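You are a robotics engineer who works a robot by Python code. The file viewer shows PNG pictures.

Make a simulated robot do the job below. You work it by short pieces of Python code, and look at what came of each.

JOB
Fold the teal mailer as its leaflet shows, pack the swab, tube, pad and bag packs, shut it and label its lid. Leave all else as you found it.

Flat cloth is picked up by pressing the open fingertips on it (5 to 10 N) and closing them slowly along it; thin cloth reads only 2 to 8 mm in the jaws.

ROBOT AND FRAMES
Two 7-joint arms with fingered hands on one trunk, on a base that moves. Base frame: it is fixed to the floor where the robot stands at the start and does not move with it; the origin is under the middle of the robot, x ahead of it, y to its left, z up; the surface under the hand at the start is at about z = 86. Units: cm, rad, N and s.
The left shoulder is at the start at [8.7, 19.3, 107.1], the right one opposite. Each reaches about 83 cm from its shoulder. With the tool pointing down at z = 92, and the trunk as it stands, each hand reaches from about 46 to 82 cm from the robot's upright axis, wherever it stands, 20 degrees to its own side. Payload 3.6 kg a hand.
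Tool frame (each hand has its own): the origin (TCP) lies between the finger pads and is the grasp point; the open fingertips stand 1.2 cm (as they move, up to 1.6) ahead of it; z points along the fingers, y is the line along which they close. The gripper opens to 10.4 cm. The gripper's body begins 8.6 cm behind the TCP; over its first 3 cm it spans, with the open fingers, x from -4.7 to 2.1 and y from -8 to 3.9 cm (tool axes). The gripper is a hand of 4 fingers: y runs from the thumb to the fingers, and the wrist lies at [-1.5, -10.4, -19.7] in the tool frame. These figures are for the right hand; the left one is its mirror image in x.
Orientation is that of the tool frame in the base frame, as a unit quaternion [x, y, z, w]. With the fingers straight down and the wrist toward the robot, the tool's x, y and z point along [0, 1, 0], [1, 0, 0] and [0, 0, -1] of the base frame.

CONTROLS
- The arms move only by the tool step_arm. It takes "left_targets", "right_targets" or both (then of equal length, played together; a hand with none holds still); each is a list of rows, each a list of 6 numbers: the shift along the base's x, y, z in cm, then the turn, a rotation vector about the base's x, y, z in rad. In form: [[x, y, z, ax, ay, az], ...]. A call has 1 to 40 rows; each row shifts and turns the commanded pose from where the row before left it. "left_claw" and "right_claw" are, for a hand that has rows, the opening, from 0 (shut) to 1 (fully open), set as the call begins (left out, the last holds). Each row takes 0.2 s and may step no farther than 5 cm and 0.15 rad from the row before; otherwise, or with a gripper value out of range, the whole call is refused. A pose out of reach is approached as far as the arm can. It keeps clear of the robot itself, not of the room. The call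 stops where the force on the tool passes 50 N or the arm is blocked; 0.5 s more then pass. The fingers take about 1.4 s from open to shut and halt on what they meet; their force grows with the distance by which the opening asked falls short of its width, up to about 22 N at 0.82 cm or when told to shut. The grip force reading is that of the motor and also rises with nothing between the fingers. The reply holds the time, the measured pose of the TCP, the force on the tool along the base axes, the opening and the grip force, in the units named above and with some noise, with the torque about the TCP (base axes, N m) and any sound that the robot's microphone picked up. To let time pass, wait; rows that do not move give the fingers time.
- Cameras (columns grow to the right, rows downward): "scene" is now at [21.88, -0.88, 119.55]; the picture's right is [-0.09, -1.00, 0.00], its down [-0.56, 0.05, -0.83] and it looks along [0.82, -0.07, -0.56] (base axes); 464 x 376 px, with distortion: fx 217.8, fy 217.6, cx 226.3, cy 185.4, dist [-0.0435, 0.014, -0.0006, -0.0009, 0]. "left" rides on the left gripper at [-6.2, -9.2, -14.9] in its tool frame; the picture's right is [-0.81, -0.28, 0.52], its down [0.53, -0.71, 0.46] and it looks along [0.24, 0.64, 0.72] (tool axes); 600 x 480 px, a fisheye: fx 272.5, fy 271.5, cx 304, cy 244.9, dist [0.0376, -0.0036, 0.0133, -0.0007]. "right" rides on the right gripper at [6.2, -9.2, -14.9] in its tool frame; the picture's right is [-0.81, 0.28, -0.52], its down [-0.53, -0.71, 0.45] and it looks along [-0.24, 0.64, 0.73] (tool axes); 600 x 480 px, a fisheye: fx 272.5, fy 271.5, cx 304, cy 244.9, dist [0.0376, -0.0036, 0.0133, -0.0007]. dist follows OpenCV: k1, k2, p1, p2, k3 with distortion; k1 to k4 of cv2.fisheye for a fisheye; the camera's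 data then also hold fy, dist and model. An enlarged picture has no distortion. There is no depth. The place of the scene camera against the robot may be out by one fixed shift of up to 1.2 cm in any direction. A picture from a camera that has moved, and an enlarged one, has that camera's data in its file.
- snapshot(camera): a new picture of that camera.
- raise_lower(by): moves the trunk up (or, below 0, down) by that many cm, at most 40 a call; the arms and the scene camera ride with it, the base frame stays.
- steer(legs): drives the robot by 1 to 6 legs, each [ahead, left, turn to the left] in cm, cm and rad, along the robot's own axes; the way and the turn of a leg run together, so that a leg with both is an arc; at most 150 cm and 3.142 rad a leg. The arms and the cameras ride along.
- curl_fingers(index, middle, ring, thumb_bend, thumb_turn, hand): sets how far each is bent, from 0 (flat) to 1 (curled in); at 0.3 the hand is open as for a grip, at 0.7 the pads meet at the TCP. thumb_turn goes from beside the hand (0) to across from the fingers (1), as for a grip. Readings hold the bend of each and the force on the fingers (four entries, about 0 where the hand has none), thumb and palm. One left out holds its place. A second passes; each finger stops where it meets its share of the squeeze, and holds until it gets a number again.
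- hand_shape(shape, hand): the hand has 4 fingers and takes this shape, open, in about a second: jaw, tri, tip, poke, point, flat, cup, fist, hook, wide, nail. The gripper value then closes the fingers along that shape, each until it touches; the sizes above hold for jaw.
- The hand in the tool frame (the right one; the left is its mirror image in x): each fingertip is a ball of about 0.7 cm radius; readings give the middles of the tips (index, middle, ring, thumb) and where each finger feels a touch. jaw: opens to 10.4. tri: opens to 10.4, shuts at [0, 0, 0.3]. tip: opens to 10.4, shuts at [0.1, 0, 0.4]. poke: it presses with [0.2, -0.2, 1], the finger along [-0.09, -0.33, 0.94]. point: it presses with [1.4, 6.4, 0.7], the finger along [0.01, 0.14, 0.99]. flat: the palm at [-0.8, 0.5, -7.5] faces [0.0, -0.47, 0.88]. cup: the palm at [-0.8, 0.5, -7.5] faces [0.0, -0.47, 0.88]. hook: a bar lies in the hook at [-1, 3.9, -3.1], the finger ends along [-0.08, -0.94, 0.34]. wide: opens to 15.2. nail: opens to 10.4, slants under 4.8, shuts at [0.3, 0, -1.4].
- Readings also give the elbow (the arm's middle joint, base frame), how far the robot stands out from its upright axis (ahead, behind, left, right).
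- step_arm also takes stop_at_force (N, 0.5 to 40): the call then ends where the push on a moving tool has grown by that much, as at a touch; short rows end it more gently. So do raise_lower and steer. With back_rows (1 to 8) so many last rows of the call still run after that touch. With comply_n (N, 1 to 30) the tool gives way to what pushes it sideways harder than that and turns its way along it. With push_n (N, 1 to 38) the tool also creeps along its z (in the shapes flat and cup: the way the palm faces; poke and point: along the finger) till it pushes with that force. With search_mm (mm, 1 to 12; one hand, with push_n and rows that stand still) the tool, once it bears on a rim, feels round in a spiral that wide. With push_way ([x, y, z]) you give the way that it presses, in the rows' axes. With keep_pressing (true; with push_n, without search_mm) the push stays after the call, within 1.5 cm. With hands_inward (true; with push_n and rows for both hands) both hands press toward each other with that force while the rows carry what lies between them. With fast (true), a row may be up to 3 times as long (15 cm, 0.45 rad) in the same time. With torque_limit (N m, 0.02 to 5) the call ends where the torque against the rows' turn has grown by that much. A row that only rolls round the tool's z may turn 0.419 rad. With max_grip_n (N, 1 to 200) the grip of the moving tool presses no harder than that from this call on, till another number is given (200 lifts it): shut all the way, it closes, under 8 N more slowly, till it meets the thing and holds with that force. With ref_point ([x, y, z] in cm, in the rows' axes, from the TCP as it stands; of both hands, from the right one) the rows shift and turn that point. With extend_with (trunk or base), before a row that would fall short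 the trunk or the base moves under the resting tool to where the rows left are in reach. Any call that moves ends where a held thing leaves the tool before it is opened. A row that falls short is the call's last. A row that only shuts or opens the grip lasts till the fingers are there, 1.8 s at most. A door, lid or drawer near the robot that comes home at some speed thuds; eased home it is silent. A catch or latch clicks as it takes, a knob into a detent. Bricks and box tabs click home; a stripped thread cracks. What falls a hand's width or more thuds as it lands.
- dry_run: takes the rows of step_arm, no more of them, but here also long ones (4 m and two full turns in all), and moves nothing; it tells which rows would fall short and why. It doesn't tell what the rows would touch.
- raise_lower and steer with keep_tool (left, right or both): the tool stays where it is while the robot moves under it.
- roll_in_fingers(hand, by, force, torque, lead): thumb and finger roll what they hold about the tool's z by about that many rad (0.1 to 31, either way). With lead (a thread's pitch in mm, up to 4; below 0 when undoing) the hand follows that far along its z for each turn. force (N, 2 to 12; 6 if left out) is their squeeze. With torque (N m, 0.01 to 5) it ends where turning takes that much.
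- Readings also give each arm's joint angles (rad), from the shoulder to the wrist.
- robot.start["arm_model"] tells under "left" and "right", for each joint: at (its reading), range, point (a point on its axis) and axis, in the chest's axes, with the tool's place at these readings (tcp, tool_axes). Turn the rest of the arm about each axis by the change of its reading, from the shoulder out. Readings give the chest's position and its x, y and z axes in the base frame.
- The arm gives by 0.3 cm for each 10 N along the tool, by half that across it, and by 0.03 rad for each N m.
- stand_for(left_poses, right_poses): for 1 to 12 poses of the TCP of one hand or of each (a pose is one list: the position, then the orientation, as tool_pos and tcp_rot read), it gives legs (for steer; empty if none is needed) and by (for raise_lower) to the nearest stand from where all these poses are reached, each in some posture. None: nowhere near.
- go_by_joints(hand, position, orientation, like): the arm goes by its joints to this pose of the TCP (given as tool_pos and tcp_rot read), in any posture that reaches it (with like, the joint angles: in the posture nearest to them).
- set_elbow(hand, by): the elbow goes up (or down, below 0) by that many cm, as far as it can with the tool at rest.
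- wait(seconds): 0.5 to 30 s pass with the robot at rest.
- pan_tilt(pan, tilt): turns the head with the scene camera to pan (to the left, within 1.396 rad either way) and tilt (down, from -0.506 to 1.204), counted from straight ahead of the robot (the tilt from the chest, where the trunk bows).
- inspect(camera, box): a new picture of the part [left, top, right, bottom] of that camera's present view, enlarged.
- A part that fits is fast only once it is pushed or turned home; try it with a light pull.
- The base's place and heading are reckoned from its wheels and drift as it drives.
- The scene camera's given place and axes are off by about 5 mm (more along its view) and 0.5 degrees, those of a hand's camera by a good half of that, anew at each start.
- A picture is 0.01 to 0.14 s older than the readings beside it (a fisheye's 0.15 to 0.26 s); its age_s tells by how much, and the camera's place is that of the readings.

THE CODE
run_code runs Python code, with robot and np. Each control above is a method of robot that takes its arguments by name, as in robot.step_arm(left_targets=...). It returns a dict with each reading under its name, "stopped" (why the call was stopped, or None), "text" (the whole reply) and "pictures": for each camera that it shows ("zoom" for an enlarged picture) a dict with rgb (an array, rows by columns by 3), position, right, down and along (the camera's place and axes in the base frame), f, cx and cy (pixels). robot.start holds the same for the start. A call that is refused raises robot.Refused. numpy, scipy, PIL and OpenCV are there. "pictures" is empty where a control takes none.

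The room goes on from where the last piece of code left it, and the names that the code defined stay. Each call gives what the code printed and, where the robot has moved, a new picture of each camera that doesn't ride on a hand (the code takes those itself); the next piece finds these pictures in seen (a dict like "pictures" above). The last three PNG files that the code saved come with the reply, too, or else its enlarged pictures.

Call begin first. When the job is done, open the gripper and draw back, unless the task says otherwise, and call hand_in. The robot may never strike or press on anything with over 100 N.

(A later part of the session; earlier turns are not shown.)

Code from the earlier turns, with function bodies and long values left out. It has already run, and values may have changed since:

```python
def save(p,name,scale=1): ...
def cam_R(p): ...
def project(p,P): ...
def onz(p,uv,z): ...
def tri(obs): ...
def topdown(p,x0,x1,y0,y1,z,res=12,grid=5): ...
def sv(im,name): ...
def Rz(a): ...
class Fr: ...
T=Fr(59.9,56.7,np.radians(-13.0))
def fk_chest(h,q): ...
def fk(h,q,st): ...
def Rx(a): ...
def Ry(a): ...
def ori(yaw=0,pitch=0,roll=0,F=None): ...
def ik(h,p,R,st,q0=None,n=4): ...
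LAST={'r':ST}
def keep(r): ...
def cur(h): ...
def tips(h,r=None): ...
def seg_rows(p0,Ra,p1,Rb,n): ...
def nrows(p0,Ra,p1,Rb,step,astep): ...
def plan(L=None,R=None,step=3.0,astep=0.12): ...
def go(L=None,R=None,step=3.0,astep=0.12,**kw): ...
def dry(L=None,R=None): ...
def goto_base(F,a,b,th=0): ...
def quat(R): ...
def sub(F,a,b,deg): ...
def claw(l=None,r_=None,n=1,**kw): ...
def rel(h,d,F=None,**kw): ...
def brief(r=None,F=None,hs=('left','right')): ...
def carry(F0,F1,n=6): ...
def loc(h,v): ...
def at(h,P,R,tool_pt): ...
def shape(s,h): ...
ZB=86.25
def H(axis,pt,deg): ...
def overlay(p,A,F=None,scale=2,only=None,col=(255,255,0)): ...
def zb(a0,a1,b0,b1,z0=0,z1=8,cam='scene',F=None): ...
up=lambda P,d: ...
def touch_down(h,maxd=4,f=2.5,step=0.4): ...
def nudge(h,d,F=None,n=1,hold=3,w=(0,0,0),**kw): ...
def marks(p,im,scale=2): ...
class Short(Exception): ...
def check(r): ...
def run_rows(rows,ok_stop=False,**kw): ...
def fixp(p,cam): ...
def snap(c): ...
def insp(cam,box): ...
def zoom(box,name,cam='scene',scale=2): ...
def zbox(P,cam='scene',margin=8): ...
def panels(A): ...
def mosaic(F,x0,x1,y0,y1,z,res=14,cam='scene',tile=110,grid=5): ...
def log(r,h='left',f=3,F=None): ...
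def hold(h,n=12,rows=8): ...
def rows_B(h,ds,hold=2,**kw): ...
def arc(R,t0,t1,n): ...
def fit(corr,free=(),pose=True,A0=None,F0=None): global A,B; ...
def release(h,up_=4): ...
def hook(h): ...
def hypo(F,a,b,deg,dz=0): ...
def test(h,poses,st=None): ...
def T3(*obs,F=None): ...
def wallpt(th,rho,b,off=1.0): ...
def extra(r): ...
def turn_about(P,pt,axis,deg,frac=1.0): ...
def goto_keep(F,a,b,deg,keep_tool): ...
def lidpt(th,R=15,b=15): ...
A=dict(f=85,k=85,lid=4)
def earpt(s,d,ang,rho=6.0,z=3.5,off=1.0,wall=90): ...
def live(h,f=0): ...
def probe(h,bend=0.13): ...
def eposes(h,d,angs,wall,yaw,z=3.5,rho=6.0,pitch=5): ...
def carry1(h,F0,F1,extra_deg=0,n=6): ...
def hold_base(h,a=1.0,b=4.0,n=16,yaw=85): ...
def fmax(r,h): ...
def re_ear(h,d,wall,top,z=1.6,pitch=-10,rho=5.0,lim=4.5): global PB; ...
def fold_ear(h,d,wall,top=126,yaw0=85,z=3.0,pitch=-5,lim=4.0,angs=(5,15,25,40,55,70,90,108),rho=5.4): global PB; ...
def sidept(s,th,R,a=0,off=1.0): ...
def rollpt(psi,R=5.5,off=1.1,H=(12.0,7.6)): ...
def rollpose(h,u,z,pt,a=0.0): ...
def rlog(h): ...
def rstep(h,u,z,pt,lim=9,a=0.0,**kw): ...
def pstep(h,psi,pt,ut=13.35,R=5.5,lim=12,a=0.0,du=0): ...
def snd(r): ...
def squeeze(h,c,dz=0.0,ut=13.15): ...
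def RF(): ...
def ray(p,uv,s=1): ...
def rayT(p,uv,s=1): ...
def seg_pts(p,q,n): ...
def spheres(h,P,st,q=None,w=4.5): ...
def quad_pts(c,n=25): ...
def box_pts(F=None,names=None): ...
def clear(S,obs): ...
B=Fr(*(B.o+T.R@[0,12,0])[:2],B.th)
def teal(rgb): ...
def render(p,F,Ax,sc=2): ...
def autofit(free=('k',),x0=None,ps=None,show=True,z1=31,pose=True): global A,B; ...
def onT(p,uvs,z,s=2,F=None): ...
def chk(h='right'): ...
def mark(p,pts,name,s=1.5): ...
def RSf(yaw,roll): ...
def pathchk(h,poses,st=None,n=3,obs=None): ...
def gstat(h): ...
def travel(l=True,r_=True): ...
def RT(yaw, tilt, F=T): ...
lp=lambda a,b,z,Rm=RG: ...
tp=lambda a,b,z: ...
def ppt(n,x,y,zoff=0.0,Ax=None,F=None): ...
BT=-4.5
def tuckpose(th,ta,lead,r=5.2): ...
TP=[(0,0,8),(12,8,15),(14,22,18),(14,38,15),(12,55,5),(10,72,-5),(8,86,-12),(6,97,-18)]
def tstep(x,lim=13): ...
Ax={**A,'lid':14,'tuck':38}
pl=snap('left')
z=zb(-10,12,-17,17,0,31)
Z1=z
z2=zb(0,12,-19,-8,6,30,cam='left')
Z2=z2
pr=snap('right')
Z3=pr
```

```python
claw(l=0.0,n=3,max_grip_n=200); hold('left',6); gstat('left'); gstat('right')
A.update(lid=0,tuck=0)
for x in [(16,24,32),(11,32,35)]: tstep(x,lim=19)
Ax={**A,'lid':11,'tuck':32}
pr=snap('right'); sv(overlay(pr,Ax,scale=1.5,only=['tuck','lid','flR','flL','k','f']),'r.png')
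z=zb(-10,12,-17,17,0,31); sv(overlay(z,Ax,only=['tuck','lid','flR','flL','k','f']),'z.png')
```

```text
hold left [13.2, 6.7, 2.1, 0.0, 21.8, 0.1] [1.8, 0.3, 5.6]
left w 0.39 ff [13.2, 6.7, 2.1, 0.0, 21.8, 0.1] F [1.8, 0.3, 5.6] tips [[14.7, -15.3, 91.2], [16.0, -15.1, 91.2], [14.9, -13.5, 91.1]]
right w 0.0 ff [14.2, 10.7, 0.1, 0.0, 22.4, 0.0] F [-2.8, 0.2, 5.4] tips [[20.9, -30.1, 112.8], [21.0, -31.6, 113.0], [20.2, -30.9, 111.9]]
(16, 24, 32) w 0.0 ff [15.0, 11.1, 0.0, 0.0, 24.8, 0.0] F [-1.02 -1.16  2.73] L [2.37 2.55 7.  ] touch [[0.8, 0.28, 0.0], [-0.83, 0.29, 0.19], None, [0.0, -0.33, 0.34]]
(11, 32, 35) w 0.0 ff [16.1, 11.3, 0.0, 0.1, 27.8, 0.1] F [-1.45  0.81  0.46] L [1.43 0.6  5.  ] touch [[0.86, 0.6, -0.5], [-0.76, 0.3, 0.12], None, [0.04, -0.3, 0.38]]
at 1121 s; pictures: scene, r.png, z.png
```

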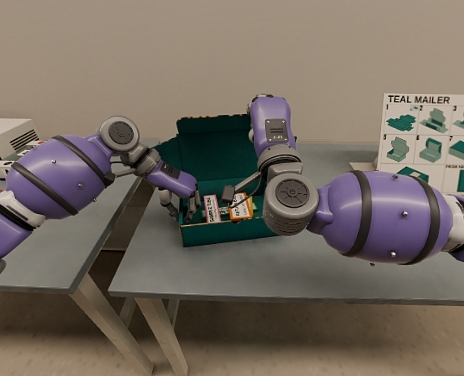

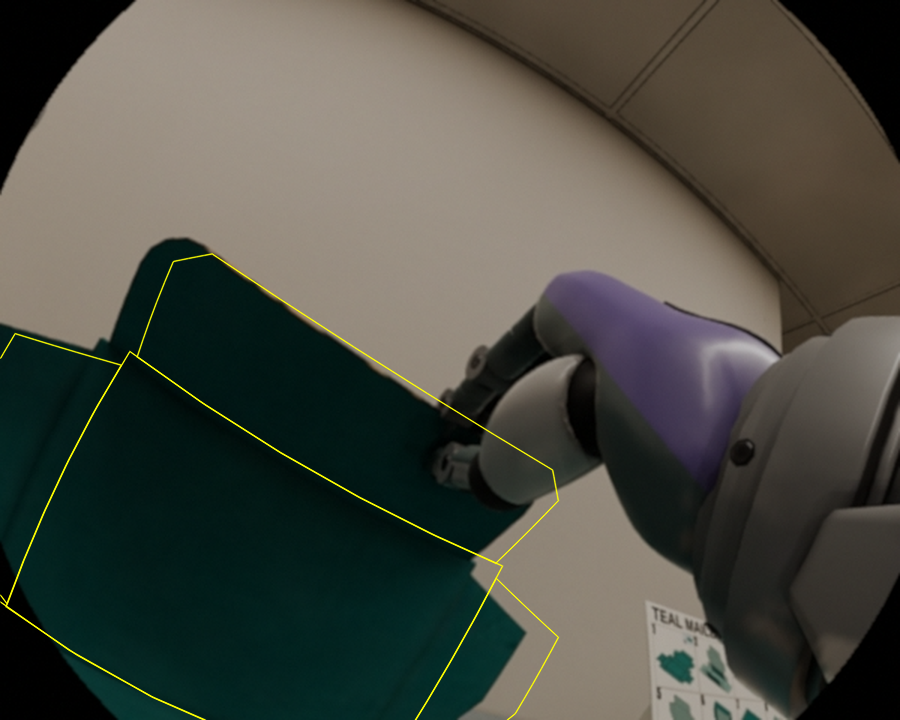

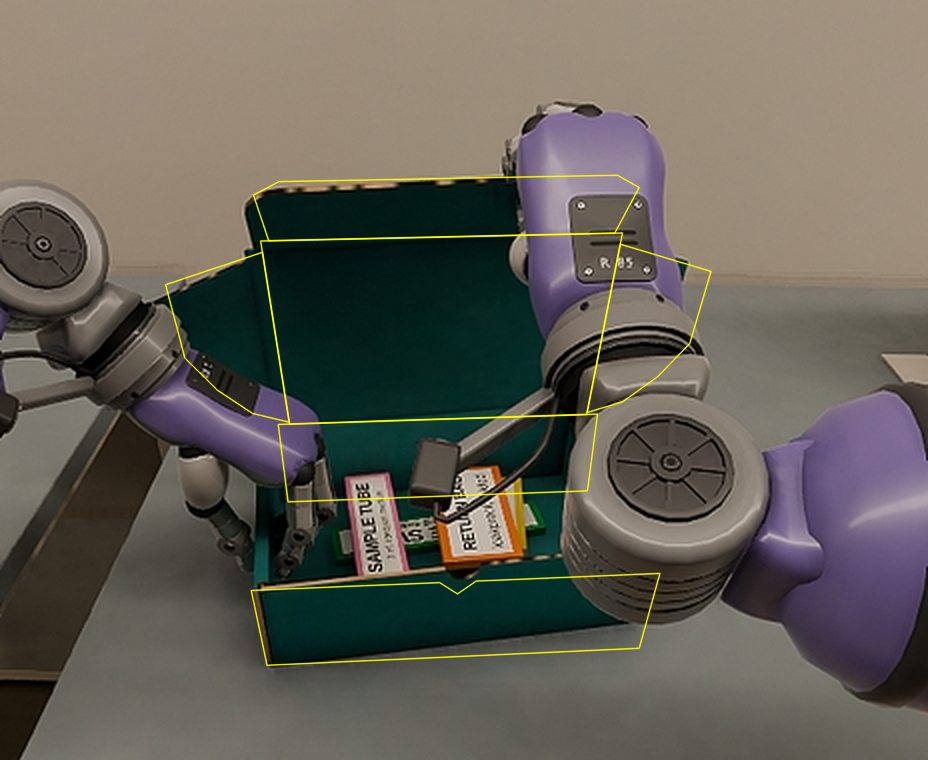

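```python
fit([(z,2,'lid',2,(243,250)),(z,2,'f',5,(260,588)),(z,2,'f',6,(272,664)),(z,2,'f',0,(634,621)),(z,2,'flL',4,(156,299)),(z,2,'tuck',3,(272,190)),(z,2,'flR',4,(686,259)),
     (pr,1.5,'lid',2,(100,339)),(pr,1.5,'lid',1,(473,565)),(pr,1.5,'flR',4,(526,633)),(pr,1.5,'tuck',3,(192,240))],free=['lid','tuck'],A0={**A,'lid':14,'tuck':28})
print(B.l(tips('right'))-[0,0,ZB], B.l(ppt('tuck',36.2,BT))-[0,0,ZB],B.l(ppt('tuck',31,BT))-[0,0,ZB]); print(B.l(tips('left'))-[0,0,ZB])
sv(overlay(pr,A,scale=1.5,only=['tuck','lid','flR','flL','k','f']),'r.png'); sv(overlay(z,A,only=['tuck','lid','flR','flL','k','f']),'z.png')
```

```text
shift [1.28 0.41 5.57] {'lid': np.float64(16.1), 'tuck': np.float64(27.5)} res 9.8
B in T [ 20.64 -25.55] 10.6
[[ 1.79 -4.28 26.99]
 [ 1.72 -5.89 27.04]
 [-5.37 -6.86 27.98]
 [ 1.17 -4.94 25.88]] [ 1.82 -4.45 26.3 ] [ 5.11 -4.45 22.36]
[[-4.32 11.47  4.74]
 [-2.49 11.36  4.96]
 [-0.86 11.21  5.23]
 [-3.46 13.07  4.83]]
at 1121 s; pictures: r.png, z.png
```

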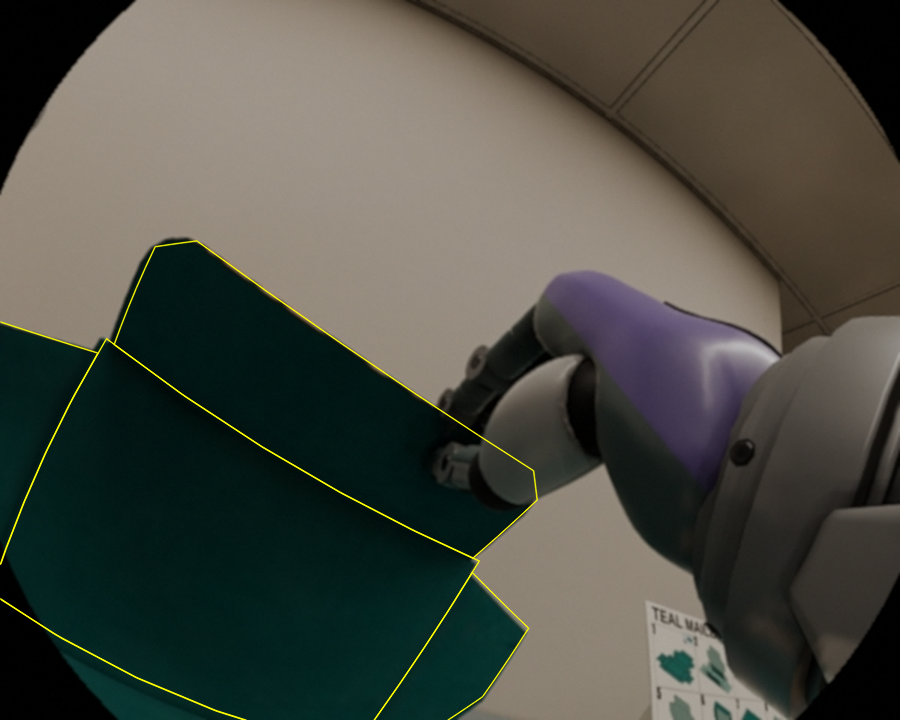

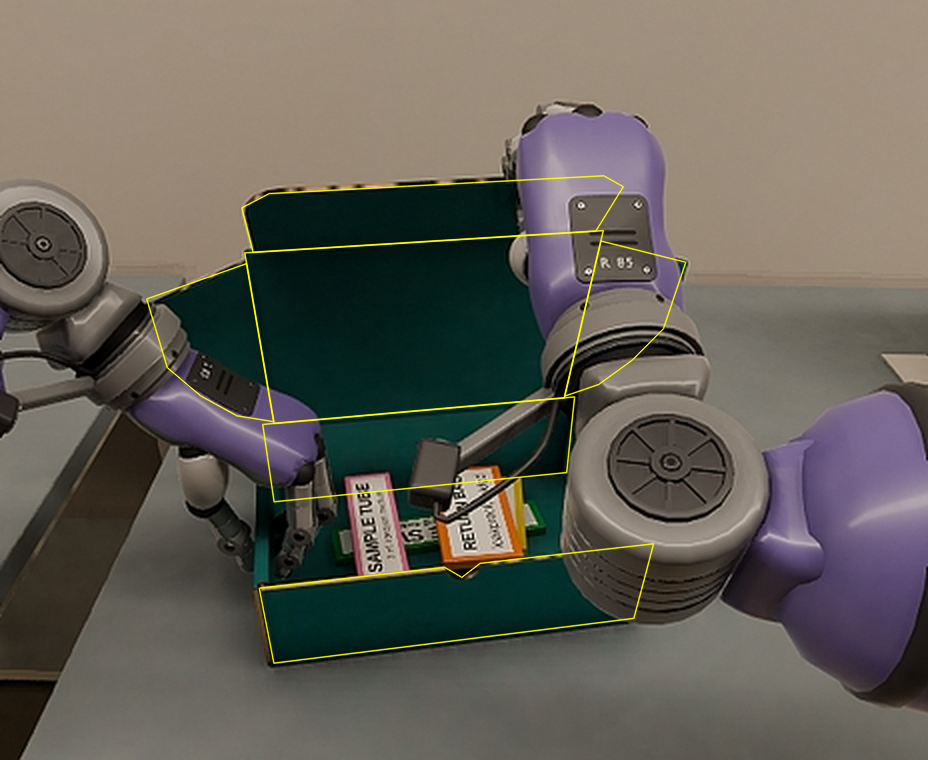

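```python
A.update(lid=0,tuck=0)
def tuckpose(th,ta,lead,r=5.2,yaw=-3):
    P=ppt('tuck',31+r,-5.0,0,dict(lid=th,tuck=ta)); ab=th+ta+A['k']-90
    return at('right',P,ori(yaw,ab+lead,F=B),[0,0,0.35])
for x in [(19,38,24),(19,50,13),(18,62,4)]: tstep(x,lim=15)
r=LAST['r']; print('elbow',T.l(r['right_elbow']),r['right_joint angles'])
Ax={**A,'lid':18,'tuck':62}
pr=snap('right'); sv(overlay(pr,Ax,scale=1.5,only=['tuck','lid','flR','flL','k','f']),'r.png')
z=zb(-10,12,-17,17,0,31); sv(overlay(z,Ax,only=['tuck','lid','flR','flL','k','f']),'z.png')
```

```text
(19, 38, 24) w 0.0 ff [14.2, 11.3, 0.0, 0.0, 21.6, 0.0] F [-2.49 -1.36  6.03] L [3.99 0.27 6.1 ] touch [[0.79, 0.16, 0.06], [-0.87, 0.26, 0.22], None, [0.02, -0.29, 0.35]]
(19, 50, 13) w 0.0 ff [12.6, 10.7, 0.1, 0.1, 18.4, 0.0] F [-2.67 -2.56  6.37] L [3.18 0.53 5.2 ] touch [[0.71, -0.02, 0.29], [-0.76, 0.05, 0.18], None, [0.04, -0.39, 0.28]]
(18, 62, 4) w 0.0 ff [12.4, 10.4, 0.0, 0.1, 17.9, 0.0] F [-2.   -1.49  5.37] L [0.34 1.42 6.7 ] touch [[0.73, 0.0, 0.36], [-0.83, 0.1, 0.38], None, [0.0, -0.34, 0.27]]
elbow [ -8.18 -62.12 107.12] [1.693, 0.693, -1.604, 2.011, -0.899, -1.34, 1.831]
at 1124 s; pictures: scene, r.png, z.png
```

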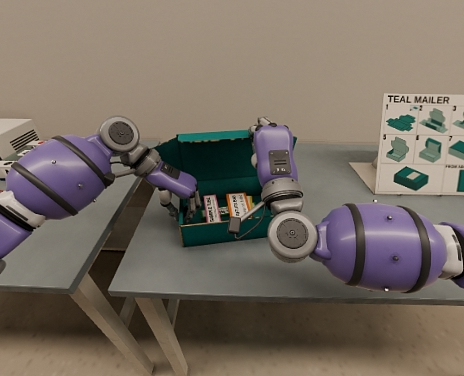

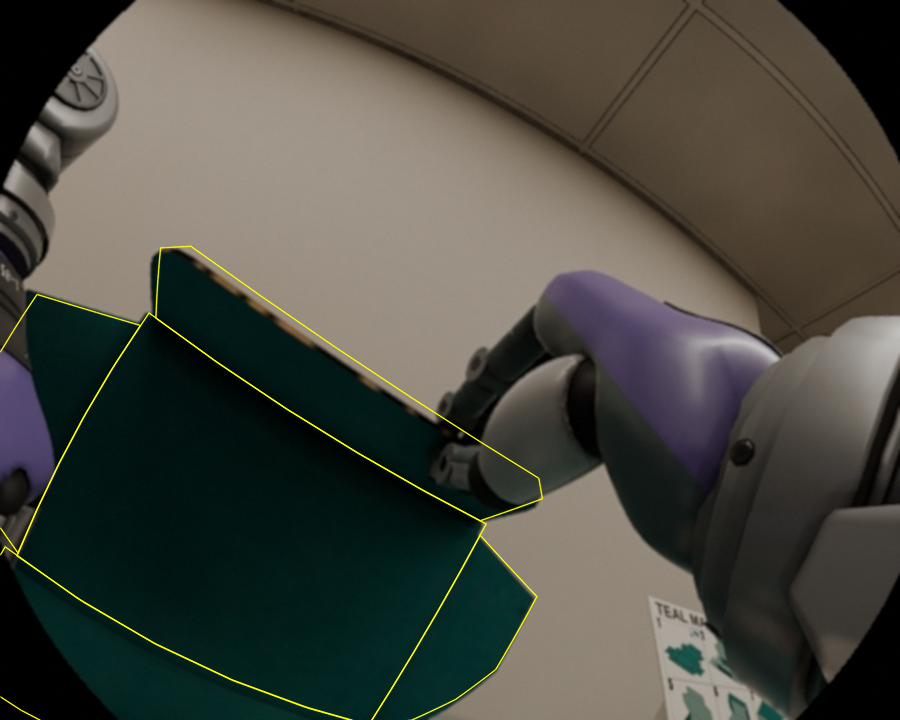

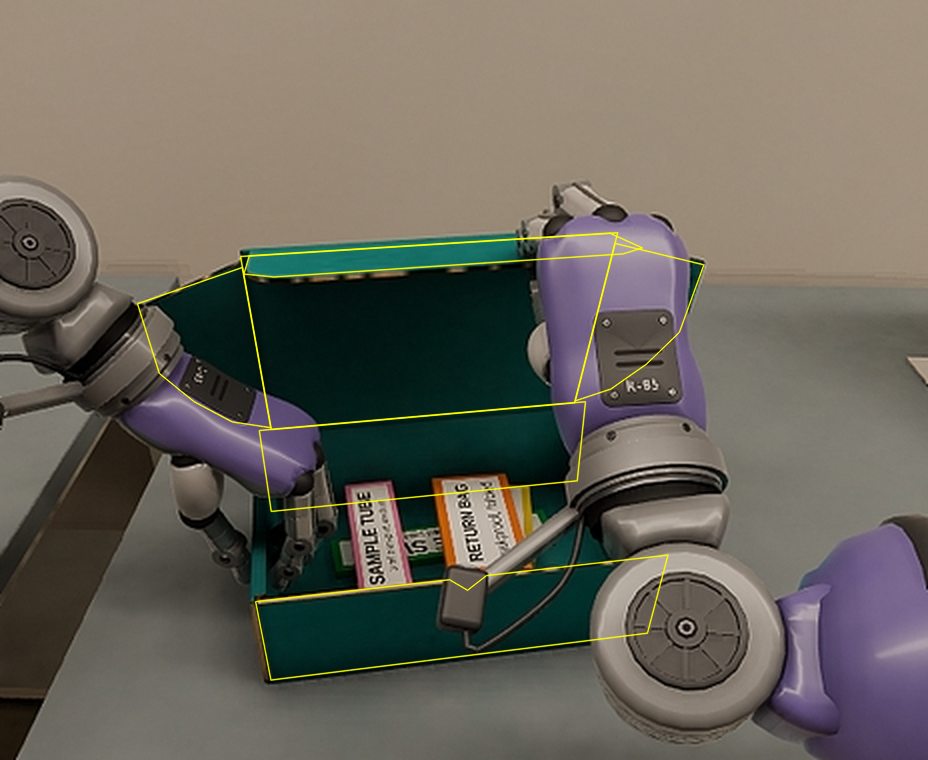

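```python
for x in [(17,73,-5),(16,83,-12),(14,92,-16)]: tstep(x,lim=15)
r=LAST['r']; print('elbow',T.l(r['right_elbow']),r['right_joint angles'])
Ax={**A,'lid':14,'tuck':92}
pr=snap('right'); sv(overlay(pr,Ax,scale=1.5,only=['tuck','lid','flR','flL','k','f']),'r.png')
z=zb(-10,12,-17,17,0,31); sv(overlay(z,Ax,only=['tuck','lid','flR','flL','k','f']),'z.png')
```

```text
(17, 73, -5) w 0.0 ff [13.9, 8.0, 0.1, 0.1, 16.8, 0.1] F [-1.56 -2.16  5.01] L [ 1.53 -0.64  5.  ] touch [[0.66, -0.01, 0.43], [-0.79, -0.02, 0.32], None, [0.11, -0.41, 0.24]]
(16, 83, -12) w 0.03 ff [12.4, 9.7, 0.0, 0.0, 16.8, 0.0] F [-1.38 -1.19  4.21] L [ 4.06 -1.33  6.3 ] touch [[0.33, -0.04, 0.46], [-0.92, -0.04, 0.39], None, [-0.05, -0.42, 0.26]]
(14, 92, -16) w 0.01 ff [15.7, 7.5, 0.0, 0.0, 18.0, 0.1] F [-1.08  0.13  5.49] L [-1.67  1.53  5.5 ] touch [[1.17, -0.07, 0.53], [-0.68, -0.12, 0.57], None, [0.32, -0.4, 0.17]]
elbow [ -8.37 -60.52 105.41] [1.628, 0.648, -1.628, 1.866, -1.098, -1.358, 1.965]
at 1128 s; pictures: scene, r.png, z.png
```

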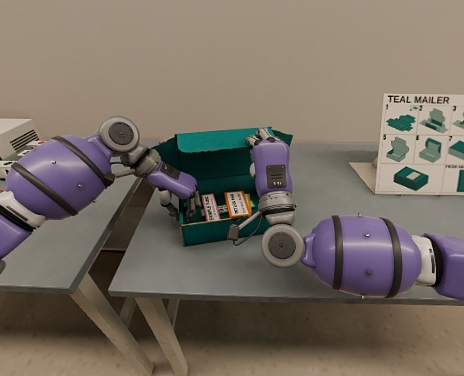

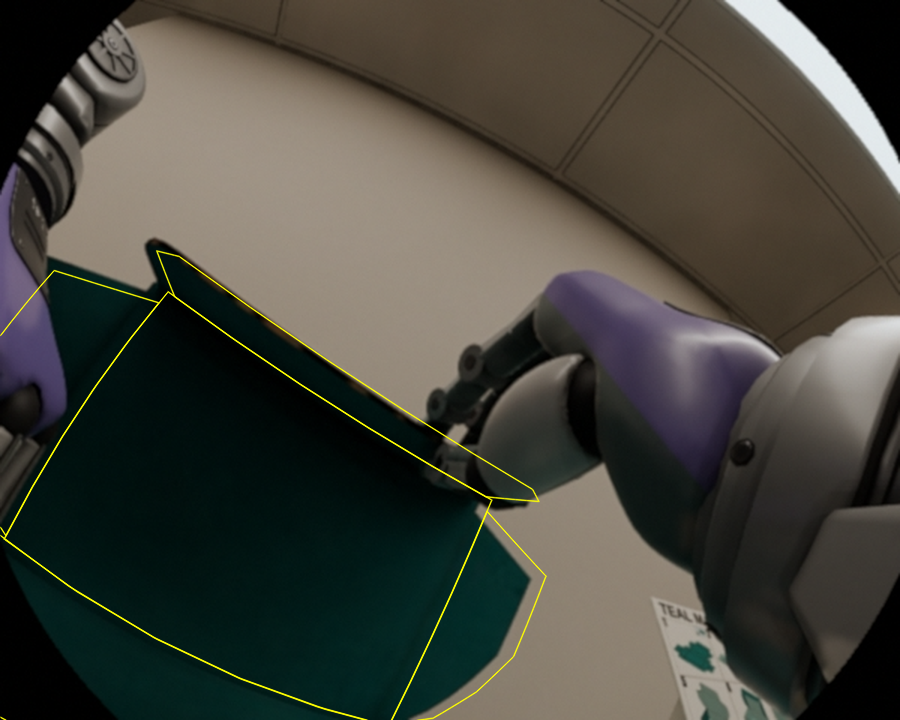

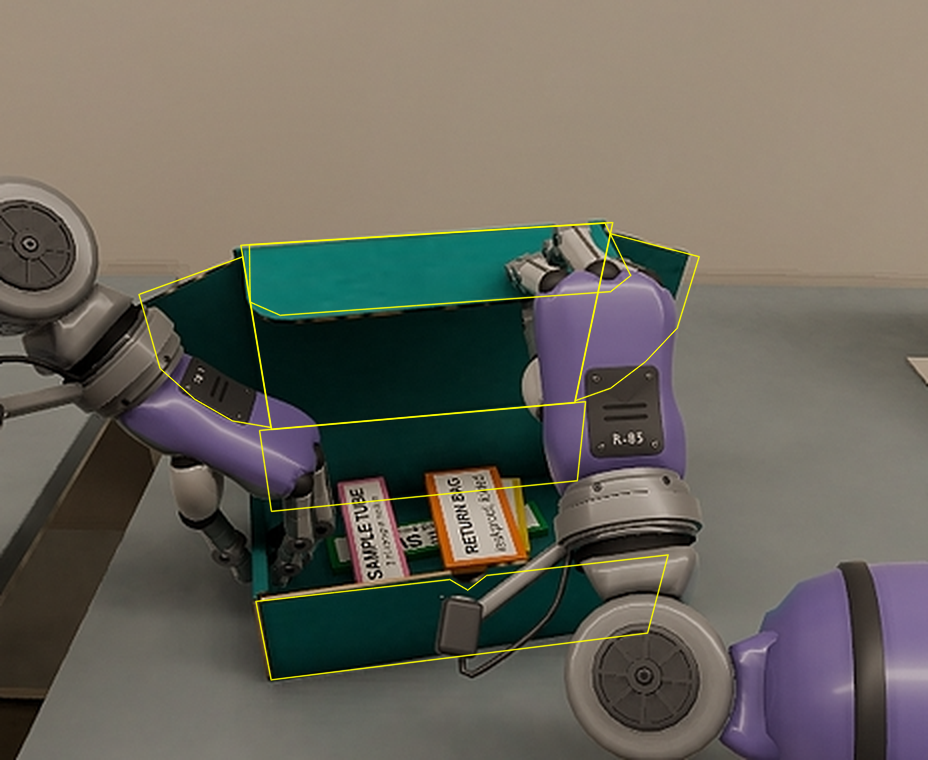

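```python
for x in [(10,78,0),(4,66,8)]: tstep(x,lim=15)
claw(r_=0.45,n=3)
p0,R0_=cur('right'); go(R=[(p0-R0_[:,2]*5+[0,0,0.5],R0_),(B.w([-10,-16,113]),ori(15,35,F=B)),(B.w([-12,-28,108]),ori(55,5,F=B))],step=2)
# let go of the side wall
r=nudge('left',[0,0,0.1],hold=1); claw(l=0.4,n=3)
p0,R0_=cur('left'); go(L=[(p0+[0,0,8],R0_),(B.w([-10,27,105]),ori(-70,0,F=B))],step=2)
A.update(lid=0,tuck=62)
ps=autofit(free=('lid','tuck'),ps=[zb(-10,12,-17,17,0,31)],x0=[0.4,0,1.5])
```

```text
(10, 78, 0) w 0.01 ff [13.0, 8.0, 0.0, 0.1, 17.7, 0.0] F [-1.07  1.46  2.72] L [ 2.53 -0.6   4.9 ] touch [[0.76, 0.01, 0.34], [-0.93, -0.02, 0.31], None, [0.1, -0.42, 0.2]]
(4, 66, 8) w 0.01 ff [12.0, 7.6, 0.0, 0.0, 18.7, 0.0] F [-0.02  3.8   1.11] L [ 1.21 -0.25  6.  ] touch [[0.79, -0.13, 0.27], [-0.89, -0.04, 0.29], None, [0.05, -0.34, 0.32]]
shift [1.08 0.26 5.49] {'lid': np.float64(8.6), 'tuck': np.float64(58.5)} miss 0.146 B in T [ 21.65 -25.1 ] 16.1
at 1144 s; pictures: scene, fit.png
```

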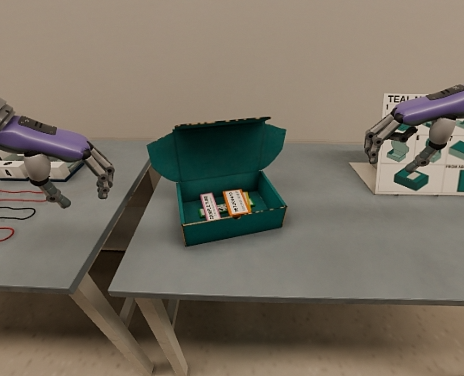

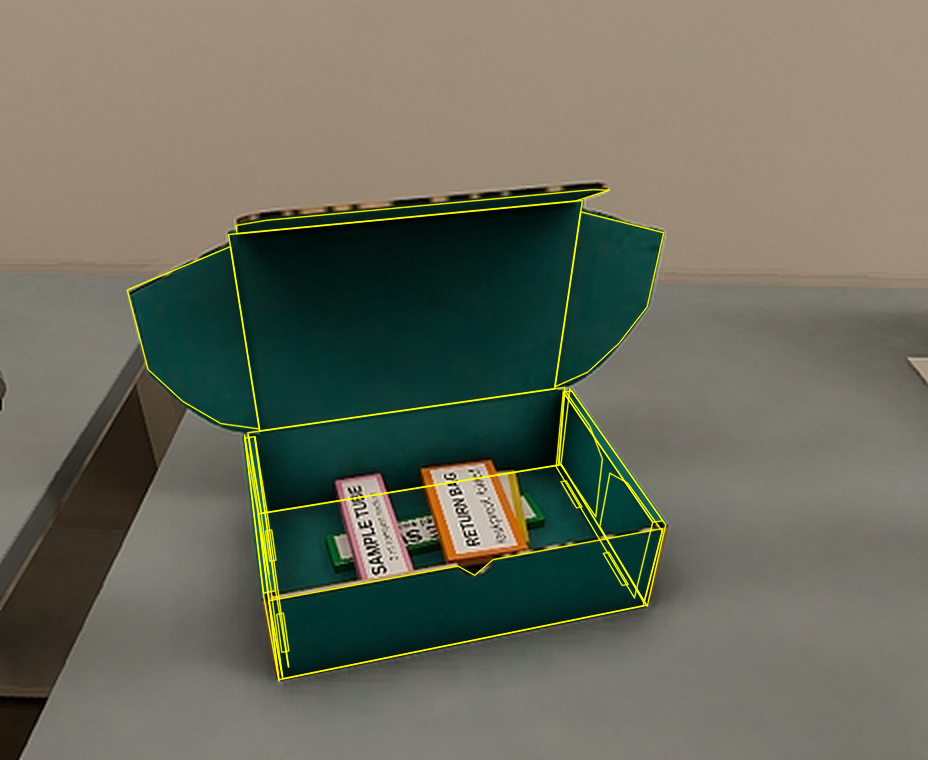

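```python
goto_base(T,-34,-28,0)
shape('jaw','right'); claw(l=0.4,r_=0.4,n=3)
ps=autofit(free=('lid','tuck'),ps=[zb(-10,12,-17,17,0,31)],show=False)
def sidep(F,h,a=-2.0,z=5.3):
    s=1 if h=='left' else -1; return (F.w([a,s*11.9,ZB+z]),ori(-s*90,0,F=F))
Bn=Fr(*T.w([17.5,-27,0])[:2],T.th)
for h in('left','right'): pathchk(h,[up(sidep(B,h),8),sidep(B,h)],n=2); test(h,[sidep(Bn,h)])
```

```text
base at [-33.89 -28.  ] -0.12073350849585163 None
shift [0.   0.05 0.16] {'lid': np.float64(8.7), 'tuck': np.float64(58.2)} miss 0.162 B in T [ 21.64 -25.04] 16.3
[ 14.7  -9.1 102.3] e 0.00 mg 0.63 leaf 59.5 idxk | box 3.4 palm 
[ 16.4 -14.2  99.5] e 0.00 mg 0.68 leaf 53.7 ringk | box 1.4 palm 
[ 16.4 -14.2  95.5] e 0.00 mg 0.73 leaf 53.1 idxk | box 2.2 th 
[ 16.4 -14.2  91.5] e 0.00 mg 0.75 leaf 52.4 idxk | box 1.8 th 
left [-3.11 11.27 91.55] ok 0.65 [ 1.51  0.8  -0.96  1.67  1.69 -1.36 -0.85]
[ 21.1 -48.  103.9] e 0.00 mg 0.56 leaf 23.8 wrist | box 8.6 ringk 
[ 23.1 -37.   99.5] e 0.00 mg 0.43 leaf 25.4 wrist | box 1.4 palm 
[ 23.1 -37.   95.5] e 0.00 mg 0.47 leaf 24.1 wrist | box 2.2 th 
[ 23.1 -37.   91.5] e 0.00 mg 0.51 leaf 22.9 wrist | box 1.8 th 
right [ -9.77 -11.58  91.55] ok 0.84 [ 1.79  0.83 -1.37  1.68  1.86 -1.13 -0.85]
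at 1148 s; pictures: scene, 1367_zoom.png
```

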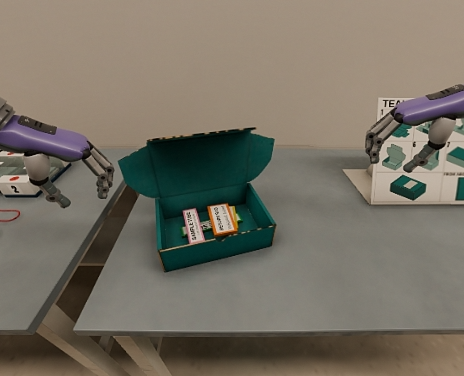

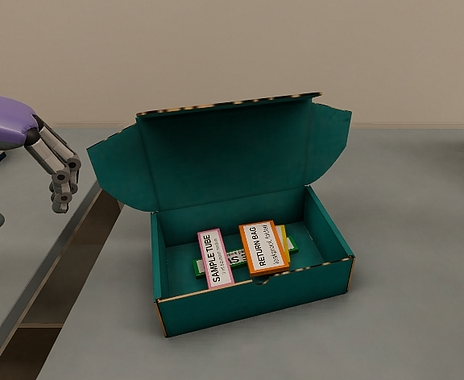

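```python
PLs=[(B.w([-7,17,100]),ori(-85,0,F=B)),up(sidep(B,'left',-3.5),5.5),sidep(B,'left',-3.5)]
PRs=[(B.w([-7,-17,100]),ori(85,0,F=B)),up(sidep(B,'right',-3.5),5.5),sidep(B,'right',-3.5)]
go(L=PLs,R=PRs,step=2); claw(l=0.0,r_=0.0,n=6,max_grip_n=8); gstat('left'); gstat('right')
Fs=[Fr(*(B.o+(Bn.o-B.o)*t)[:2],B.th+(Bn.th-B.th)*t) for t in(0.33,0.66,1)]
go(L=[sidep(F,'left',-3.5) for F in Fs],R=[sidep(F,'right',-3.5) for F in Fs],step=0.7,astep=0.04); gstat('left'); gstat('right')
claw(l=0.4,r_=0.4,n=3); B=Bn
go(L=[up(sidep(B,'left',-3.5),5.5),(B.w([-8,27,102]),ori(-70,0,F=B))],R=[up(sidep(B,'right',-3.5),5.5),(B.w([-8,-27,102]),ori(70,0,F=B))],step=2)
ps=autofit(free=('lid','tuck'),ps=[zb(-10,12,-17,17,0,31)])
```

```text
left w 0.47 ff [4.4, 3.0, 2.1, 0.0, 6.9, 0.0] F [1.3, -2.6, -0.8] tips [[14.5, -15.6, 91.0], [16.3, -15.1, 91.0], [14.7, -13.4, 91.1]]
right w 0.59 ff [4.9, 2.5, 1.8, 0.0, 6.9, 0.0] F [0.8, 2.1, -0.4] tips [[20.8, -36.7, 91.3], [22.3, -36.2, 91.2], [21.8, -38.5, 91.4]]
left w 0.39 ff [5.7, 3.6, 1.7, 0.0, 6.8, 0.0] F [-1.2, -3.9, -0.5] tips [[13.2, -15.7, 91.3], [15.0, -15.7, 91.3], [13.9, -13.6, 91.4]]
right w 0.6 ff [5.1, 2.8, 3.0, 0.0, 6.8, 0.1] F [1.6, 3.9, 3.2] tips [[13.8, -37.9, 91.2], [15.4, -37.8, 91.2], [14.4, -40.0, 91.3]]
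shift [0.24 0.17 1.21] {'lid': np.float64(9.4), 'tuck': np.float64(59.4)} miss 0.180 B in T [ 17.74 -26.83] 1.2
at 1163 s; pictures: scene, fit.png
```

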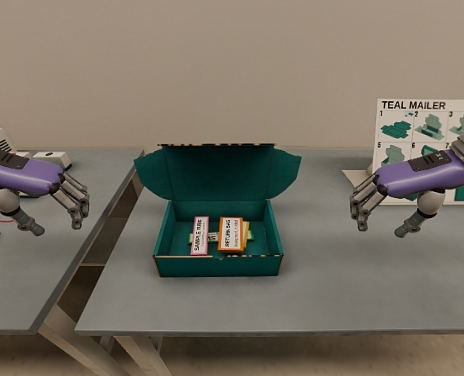

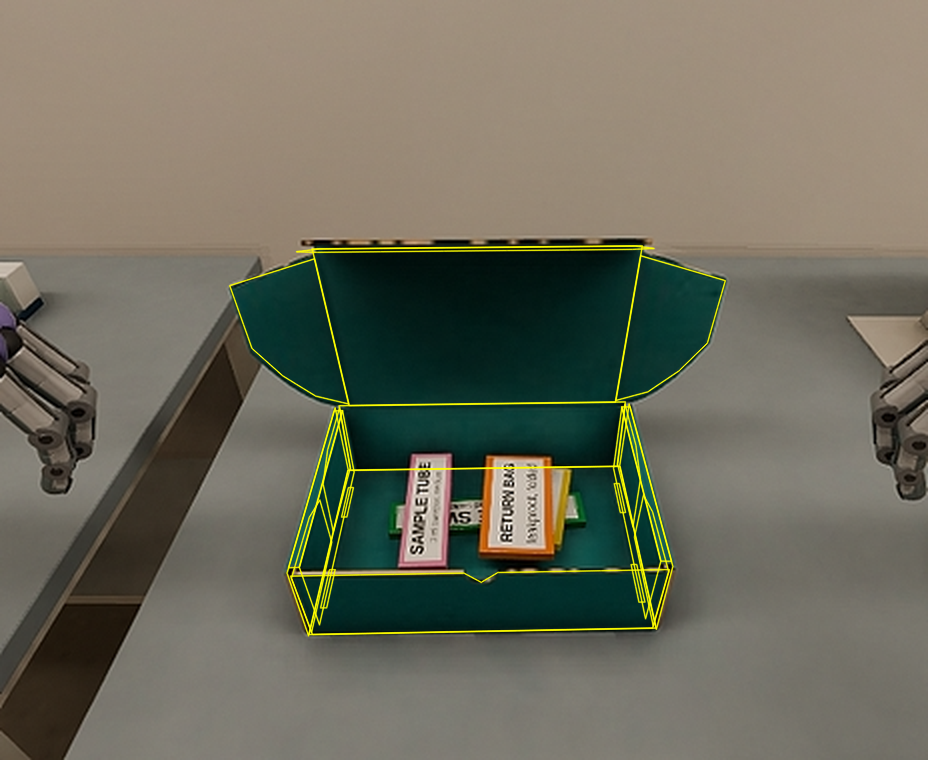

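```python
A.update(lid=9,tuck=58)
PB={}; PB['right']=probe('right')
def flappt(h,phi,w=5.4,s=7.8,lid=None,off=0.85):
    n,sg=('flL',1) if h=='left' else ('flR',-1)
    return ppt(n,15.4+s,sg*(11.4+w),-off,{n:phi,'lid':A['lid'] if lid is None else lid})
def fpose(h,P,yaw=90,pt=45):
    sg=1 if h=='left' else -1; return at(h,P,ori(-sg*yaw,pt,F=B),live(h,0))
def frontp(h,b): 
    return (B.w([-8.0,b,ZB+4.6]),ori(0,6,F=B))
PF=frontp('left',-3.0)
pathchk('left',[(B.w([-10,6,101]),ori(-25,6,F=B)),up(PF,6),PF],n=1)
test('right',[fpose('right',flappt('right',0,w=12,off=3),100),fpose('right',flappt('right',0,off=2),100),fpose('right',flappt('right',45),90),fpose('right',flappt('right',92),85)])
for ph in(0,45,92): print(B.l(flappt('right',ph))-[0,0,ZB])
```

```text
[0.9, 7.93, -0.8] [0.89, 8.13, -0.96] [0.83, 8.21, -0.97] [0.13, 1.0, 1.0, 0.99, 0.87]
[  7.6 -21.  101. ] e 0.00 mg 0.02 leaf 52.1 idxk | box 6.6 idx 
[  9.8 -30.   96.8] e 0.00 mg 0.28 leaf 43.7 idxk | box 3.0 th 
[  9.8 -30.   90.8] e 0.00 mg 0.31 leaf 42.3 idxk | box 2.4 ring 
right [ 12.39 -28.02  95.  ] FAIL 0.459 [ 1.77  0.57 -0.96  0.35  2.44 -1.88 -1.73]
right [ 11.39 -21.5   94.91] FAIL 0.335 [ 1.71  0.45 -0.66  0.35  2.14 -1.91 -1.7 ]
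right [  5.36 -20.76  94.44] ok 0.23 [ 1.48  0.51 -0.43  0.61  2.06 -1.78 -1.62]
right [  2.73 -17.1   94.24] ok 0.46 [ 1.18  0.56 -0.27  1.14  2.04 -1.55 -1.38]
[  8.54 -16.6   15.05]
[  4.53 -15.64  14.68]
[  2.35 -11.93  14.48]
at 1168 s; pictures: scene
```

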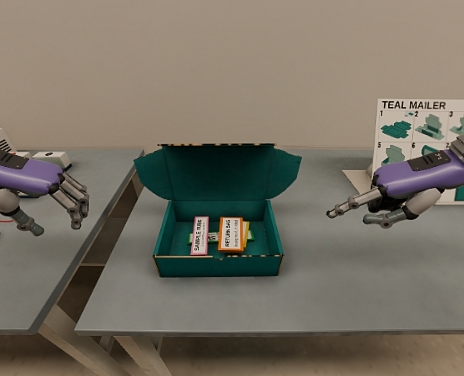

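```python
for yaw,pt in [(80,25),(75,20),(70,25)]:
    print(yaw,pt); test('right',[fpose('right',flappt('right',0,w=10,off=2.5),yaw,pt),fpose('right',flappt('right',0,off=2),yaw,pt),fpose('right',flappt('right',45),yaw,pt),fpose('right',flappt('right',92),yaw,pt)])
pathchk('left',[(B.w([-8,8,100]),ori(-45,6,F=B)),(B.w([-8,-3,97]),ori(-15,6,F=B)),(PF[0],ori(-15,6,F=B))],n=1)
```

```text
80 25
right [  9.78 -28.21  97.1 ] ok 0.34 [ 1.81  0.59 -0.89  0.41  2.08 -1.67 -1.61]
right [  9.28 -23.67  97.05] ok 0.45 [ 1.63  0.63 -0.69  0.79  1.96 -1.55 -1.39]
right [  4.13 -22.7   96.58] ok 0.54 [ 1.39  0.78 -0.56  1.21  1.98 -1.46 -1.22]
right [  1.95 -18.99  96.39] ok 0.63 [ 1.29  0.78 -0.51  1.42  1.93 -1.38 -1.1 ]
75 20
right [  9.07 -28.49  97.73] ok 0.53 [ 1.73  0.76 -0.95  0.8   2.11 -1.48 -1.38]
right [  8.57 -23.94  97.68] ok 0.58 [ 1.6   0.74 -0.76  1.02  1.96 -1.43 -1.22]
right [  3.42 -22.98  97.21] ok 0.65 [ 1.39  0.87 -0.62  1.37  1.94 -1.36 -1.07]
right [  1.24 -19.27  97.01] ok 0.72 [ 1.3   0.87 -0.58  1.56  1.88 -1.28 -0.94]
70 25
right [  8.56 -28.03  97.1 ] ok 0.66 [ 1.6   0.84 -0.86  0.97  2.15 -1.35 -1.32]
right [  8.06 -23.49  97.05] ok 0.69 [ 1.45  0.78 -0.64  1.16  1.96 -1.31 -1.15]
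right [  2.91 -22.53  96.58] ok 0.74 [ 1.22  0.87 -0.46  1.47  1.92 -1.26 -1.03]
right [  0.73 -18.82  96.39] ok 0.80 [ 1.13  0.86 -0.41  1.65  1.84 -1.2  -0.9 ]
[  9.6 -19.  100. ] e 0.00 mg 0.17 leaf 52.4 idxk | box 5.3 th 
[  9.8 -30.   97. ] e 0.00 mg 0.23 leaf 42.9 idxk | box 3.1 th 
[  9.8 -30.   90.8] e 0.00 mg 0.26 leaf 41.4 idxk | box 2.4 th
at 1168 s; pictures: none, as the robot has not moved
```

```python
keep(robot.steer(legs=[[-1.5,0,0]]))
ps=autofit(free=('lid',),ps=[zb(-10,12,-17,17,0,31)],show=False)
PF=frontp('left',-3.5)
go(L=[(B.w([-7,8,100]),ori(-45,6,F=B)),up(PF,6),PF],step=2)
claw(l=0.0,n=6,max_grip_n=200); gstat('left'); hold('left',13); gstat('left')
go(R=[fpose('right',flappt('right',0,w=14,off=-2),78,22),fpose('right',flappt('right',0,w=11,off=2.5),78,22),fpose('right',flappt('right',0,off=2.2),78,22)],step=2)
print(B.l(tips('right'))[0]-[0,0,ZB])
z=zb(-10,12,-22,17,0,27); sv(overlay(z,A,only=['tuck','lid','flR','flL','k','f']),'z.png')
pr=snap('right'); sv(overlay(pr,A,scale=1.5,only=['tuck','lid','flR','flL','k','f']),'r.png')
```

```text
shift [-0.01 -0.01 -0.08] {'lid': np.float64(9.3)} miss 0.175 B in T [ 17.73 -26.84] 1.1
left w 0.0 ff [12.4, 4.9, 3.2, 0.0, 20.5, 0.0] F [-0.5, -0.4, 0.5] tips [[10.1, -31.3, 90.4], [10.1, -29.3, 90.5], [8.9, -30.6, 90.4]]
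hold left [13.4, 5.7, 4.3, 0.0, 24.0, 0.0] [-0.4, 0.4, 12.1]
left w 0.0 ff [13.4, 5.7, 4.3, 0.0, 24.0, 0.0] F [-0.4, 0.4, 12.1] tips [[10.0, -31.2, 90.4], [10.1, -29.3, 90.5], [8.9, -30.5, 90.3]]
[  9.55 -16.45  15.31]
at 1182 s; pictures: scene, z.png, r.png
```

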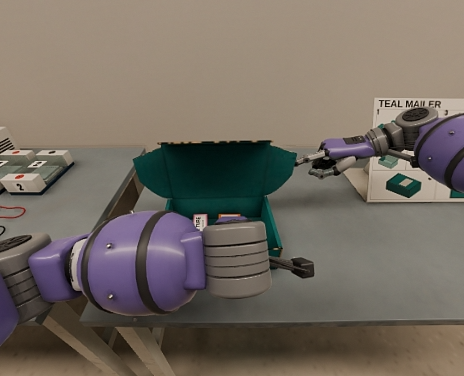

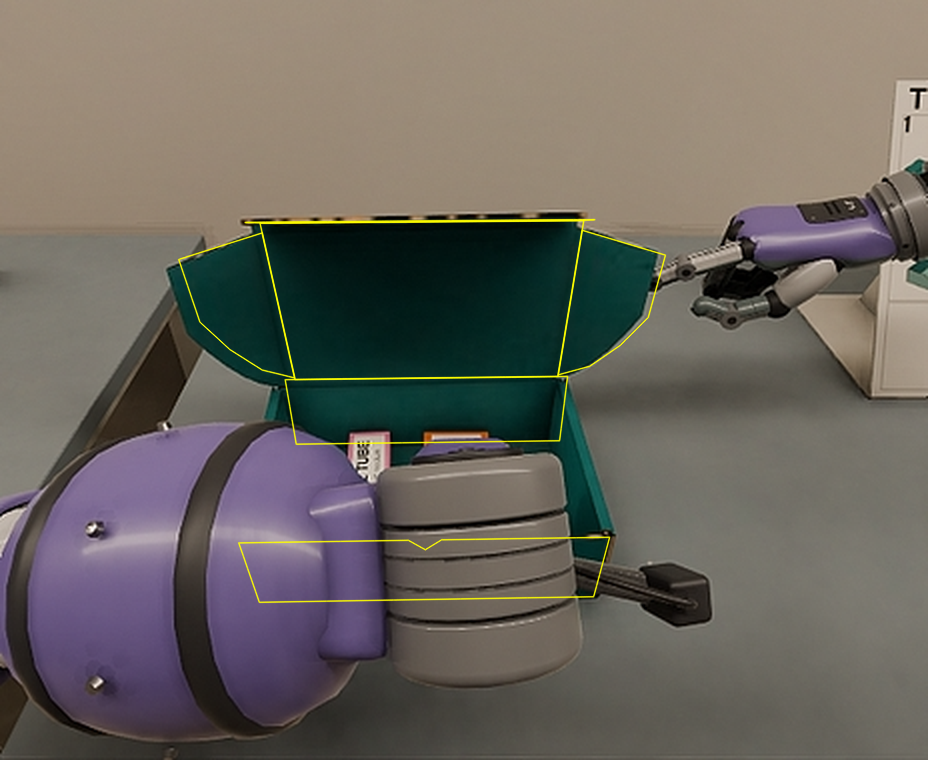

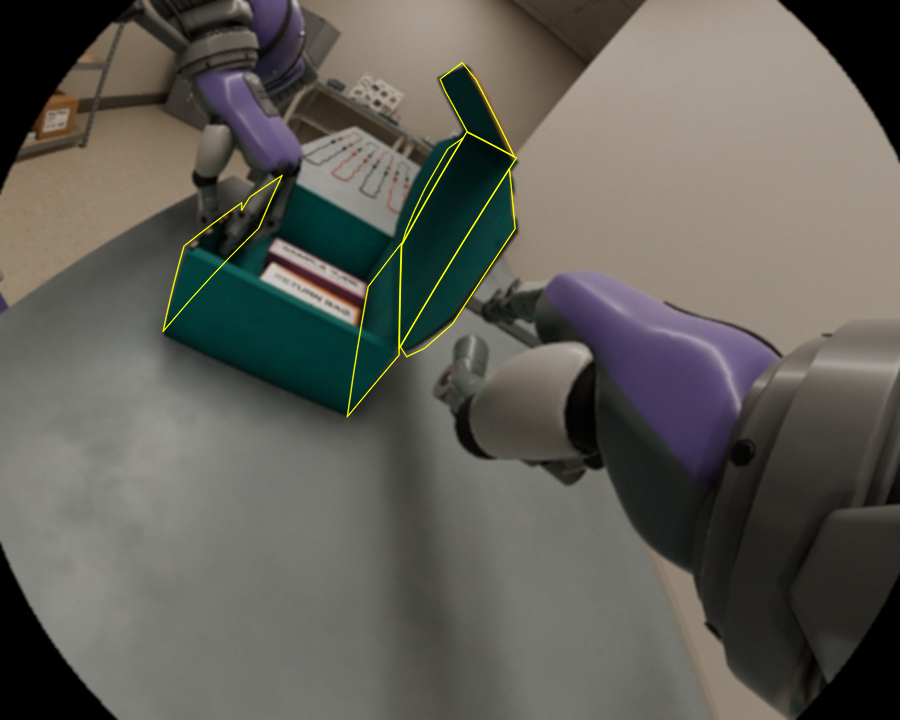

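```python
fit([(z,2,'lid',2,(252,225)),(z,2,'lid',1,(576,220)),(z,2,'flL',4,(167,267)),(z,2,'flR',4,(657,254)),(z,2,'f',1,(611,536)),(z,2,'k',2,(277,387))],free=['lid'])
def fstep(h,phi,yaw=78,pt=22,lim=7,**kw):
    P=fpose(h,flappt(h,phi,**kw),yaw,pt); r=go(**{h[0].upper():[P,P]},step=0.8); 
    o='right' if h=='left' else 'left'
    print(phi,'tip',(B.l(tips(h))[0]-[0,0,ZB]).round(2),'F',(np.array(r[h+'_wrist_force'])@B.R).round(1),'ff',r[h+'_finger forces'],'hold',r[o+'_wrist_force'],r.get(h+'_touch'))
    if fmax(r,h)>lim: raise Short('force')
for ph in(0,20,40,58,75): fstep('right',ph,w=5.3)
Ax={**A,'flR':72}
z=zb(-10,12,-22,17,0,27); sv(overlay(z,Ax,only=['tuck','lid','flR','flL','k','f']),'z.png')
pr=snap('right'); sv(overlay(pr,Ax,scale=1.5,only=['tuck','lid','flR','flL','k','f']),'r.png')
```

```text
shift [-0.46  0.18  2.14] {'lid': np.float64(8.7)} res 2.3
B in T [ 17.27 -26.67] 3.3
0 tip [  8.61 -16.6   15.12] F [ 0.3 -0.2 -0.3] ff [0.0, 0.0, 0.1, 0.0, 0.0, 0.0] hold [1.0, 1.9, 12.4] None
20 tip [  6.74 -16.58  14.62] F [ 1.2 -0.7  0. ] ff [0.7, 0.0, 0.0, 0.1, 0.1, 0.0] hold [-1.5, 1.2, 12.7] [[1.51, 8.04, -0.95], None, None, None]
40 tip [  5.12 -15.94  14.64] F [ 1.3 -1.5 -0.4] ff [1.8, 0.1, 0.0, 0.1, 0.0, 0.0] hold [-2.7, 1.0, 13.8] [[1.42, 8.05, -0.85], None, None, None]
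58 tip [  3.94 -14.64  14.77] F [ 2.7 -3.  -0.2] ff [3.0, 0.0, 0.1, 0.1, 0.1, 0.1] hold [-4.2, -0.3, 13.1] [[1.47, 8.42, -0.83], None, None, None]
75 tip [  3.04 -13.66  14.68] F [ 4.5 -4.4  1.7] ff [5.9, 0.0, 0.0, 0.1, 0.0, 0.0] hold [-4.3, 1.5, 14.3] [[1.03, 8.29, -0.64], None, None, None]
at 1188 s; pictures: scene, z.png, r.png
```

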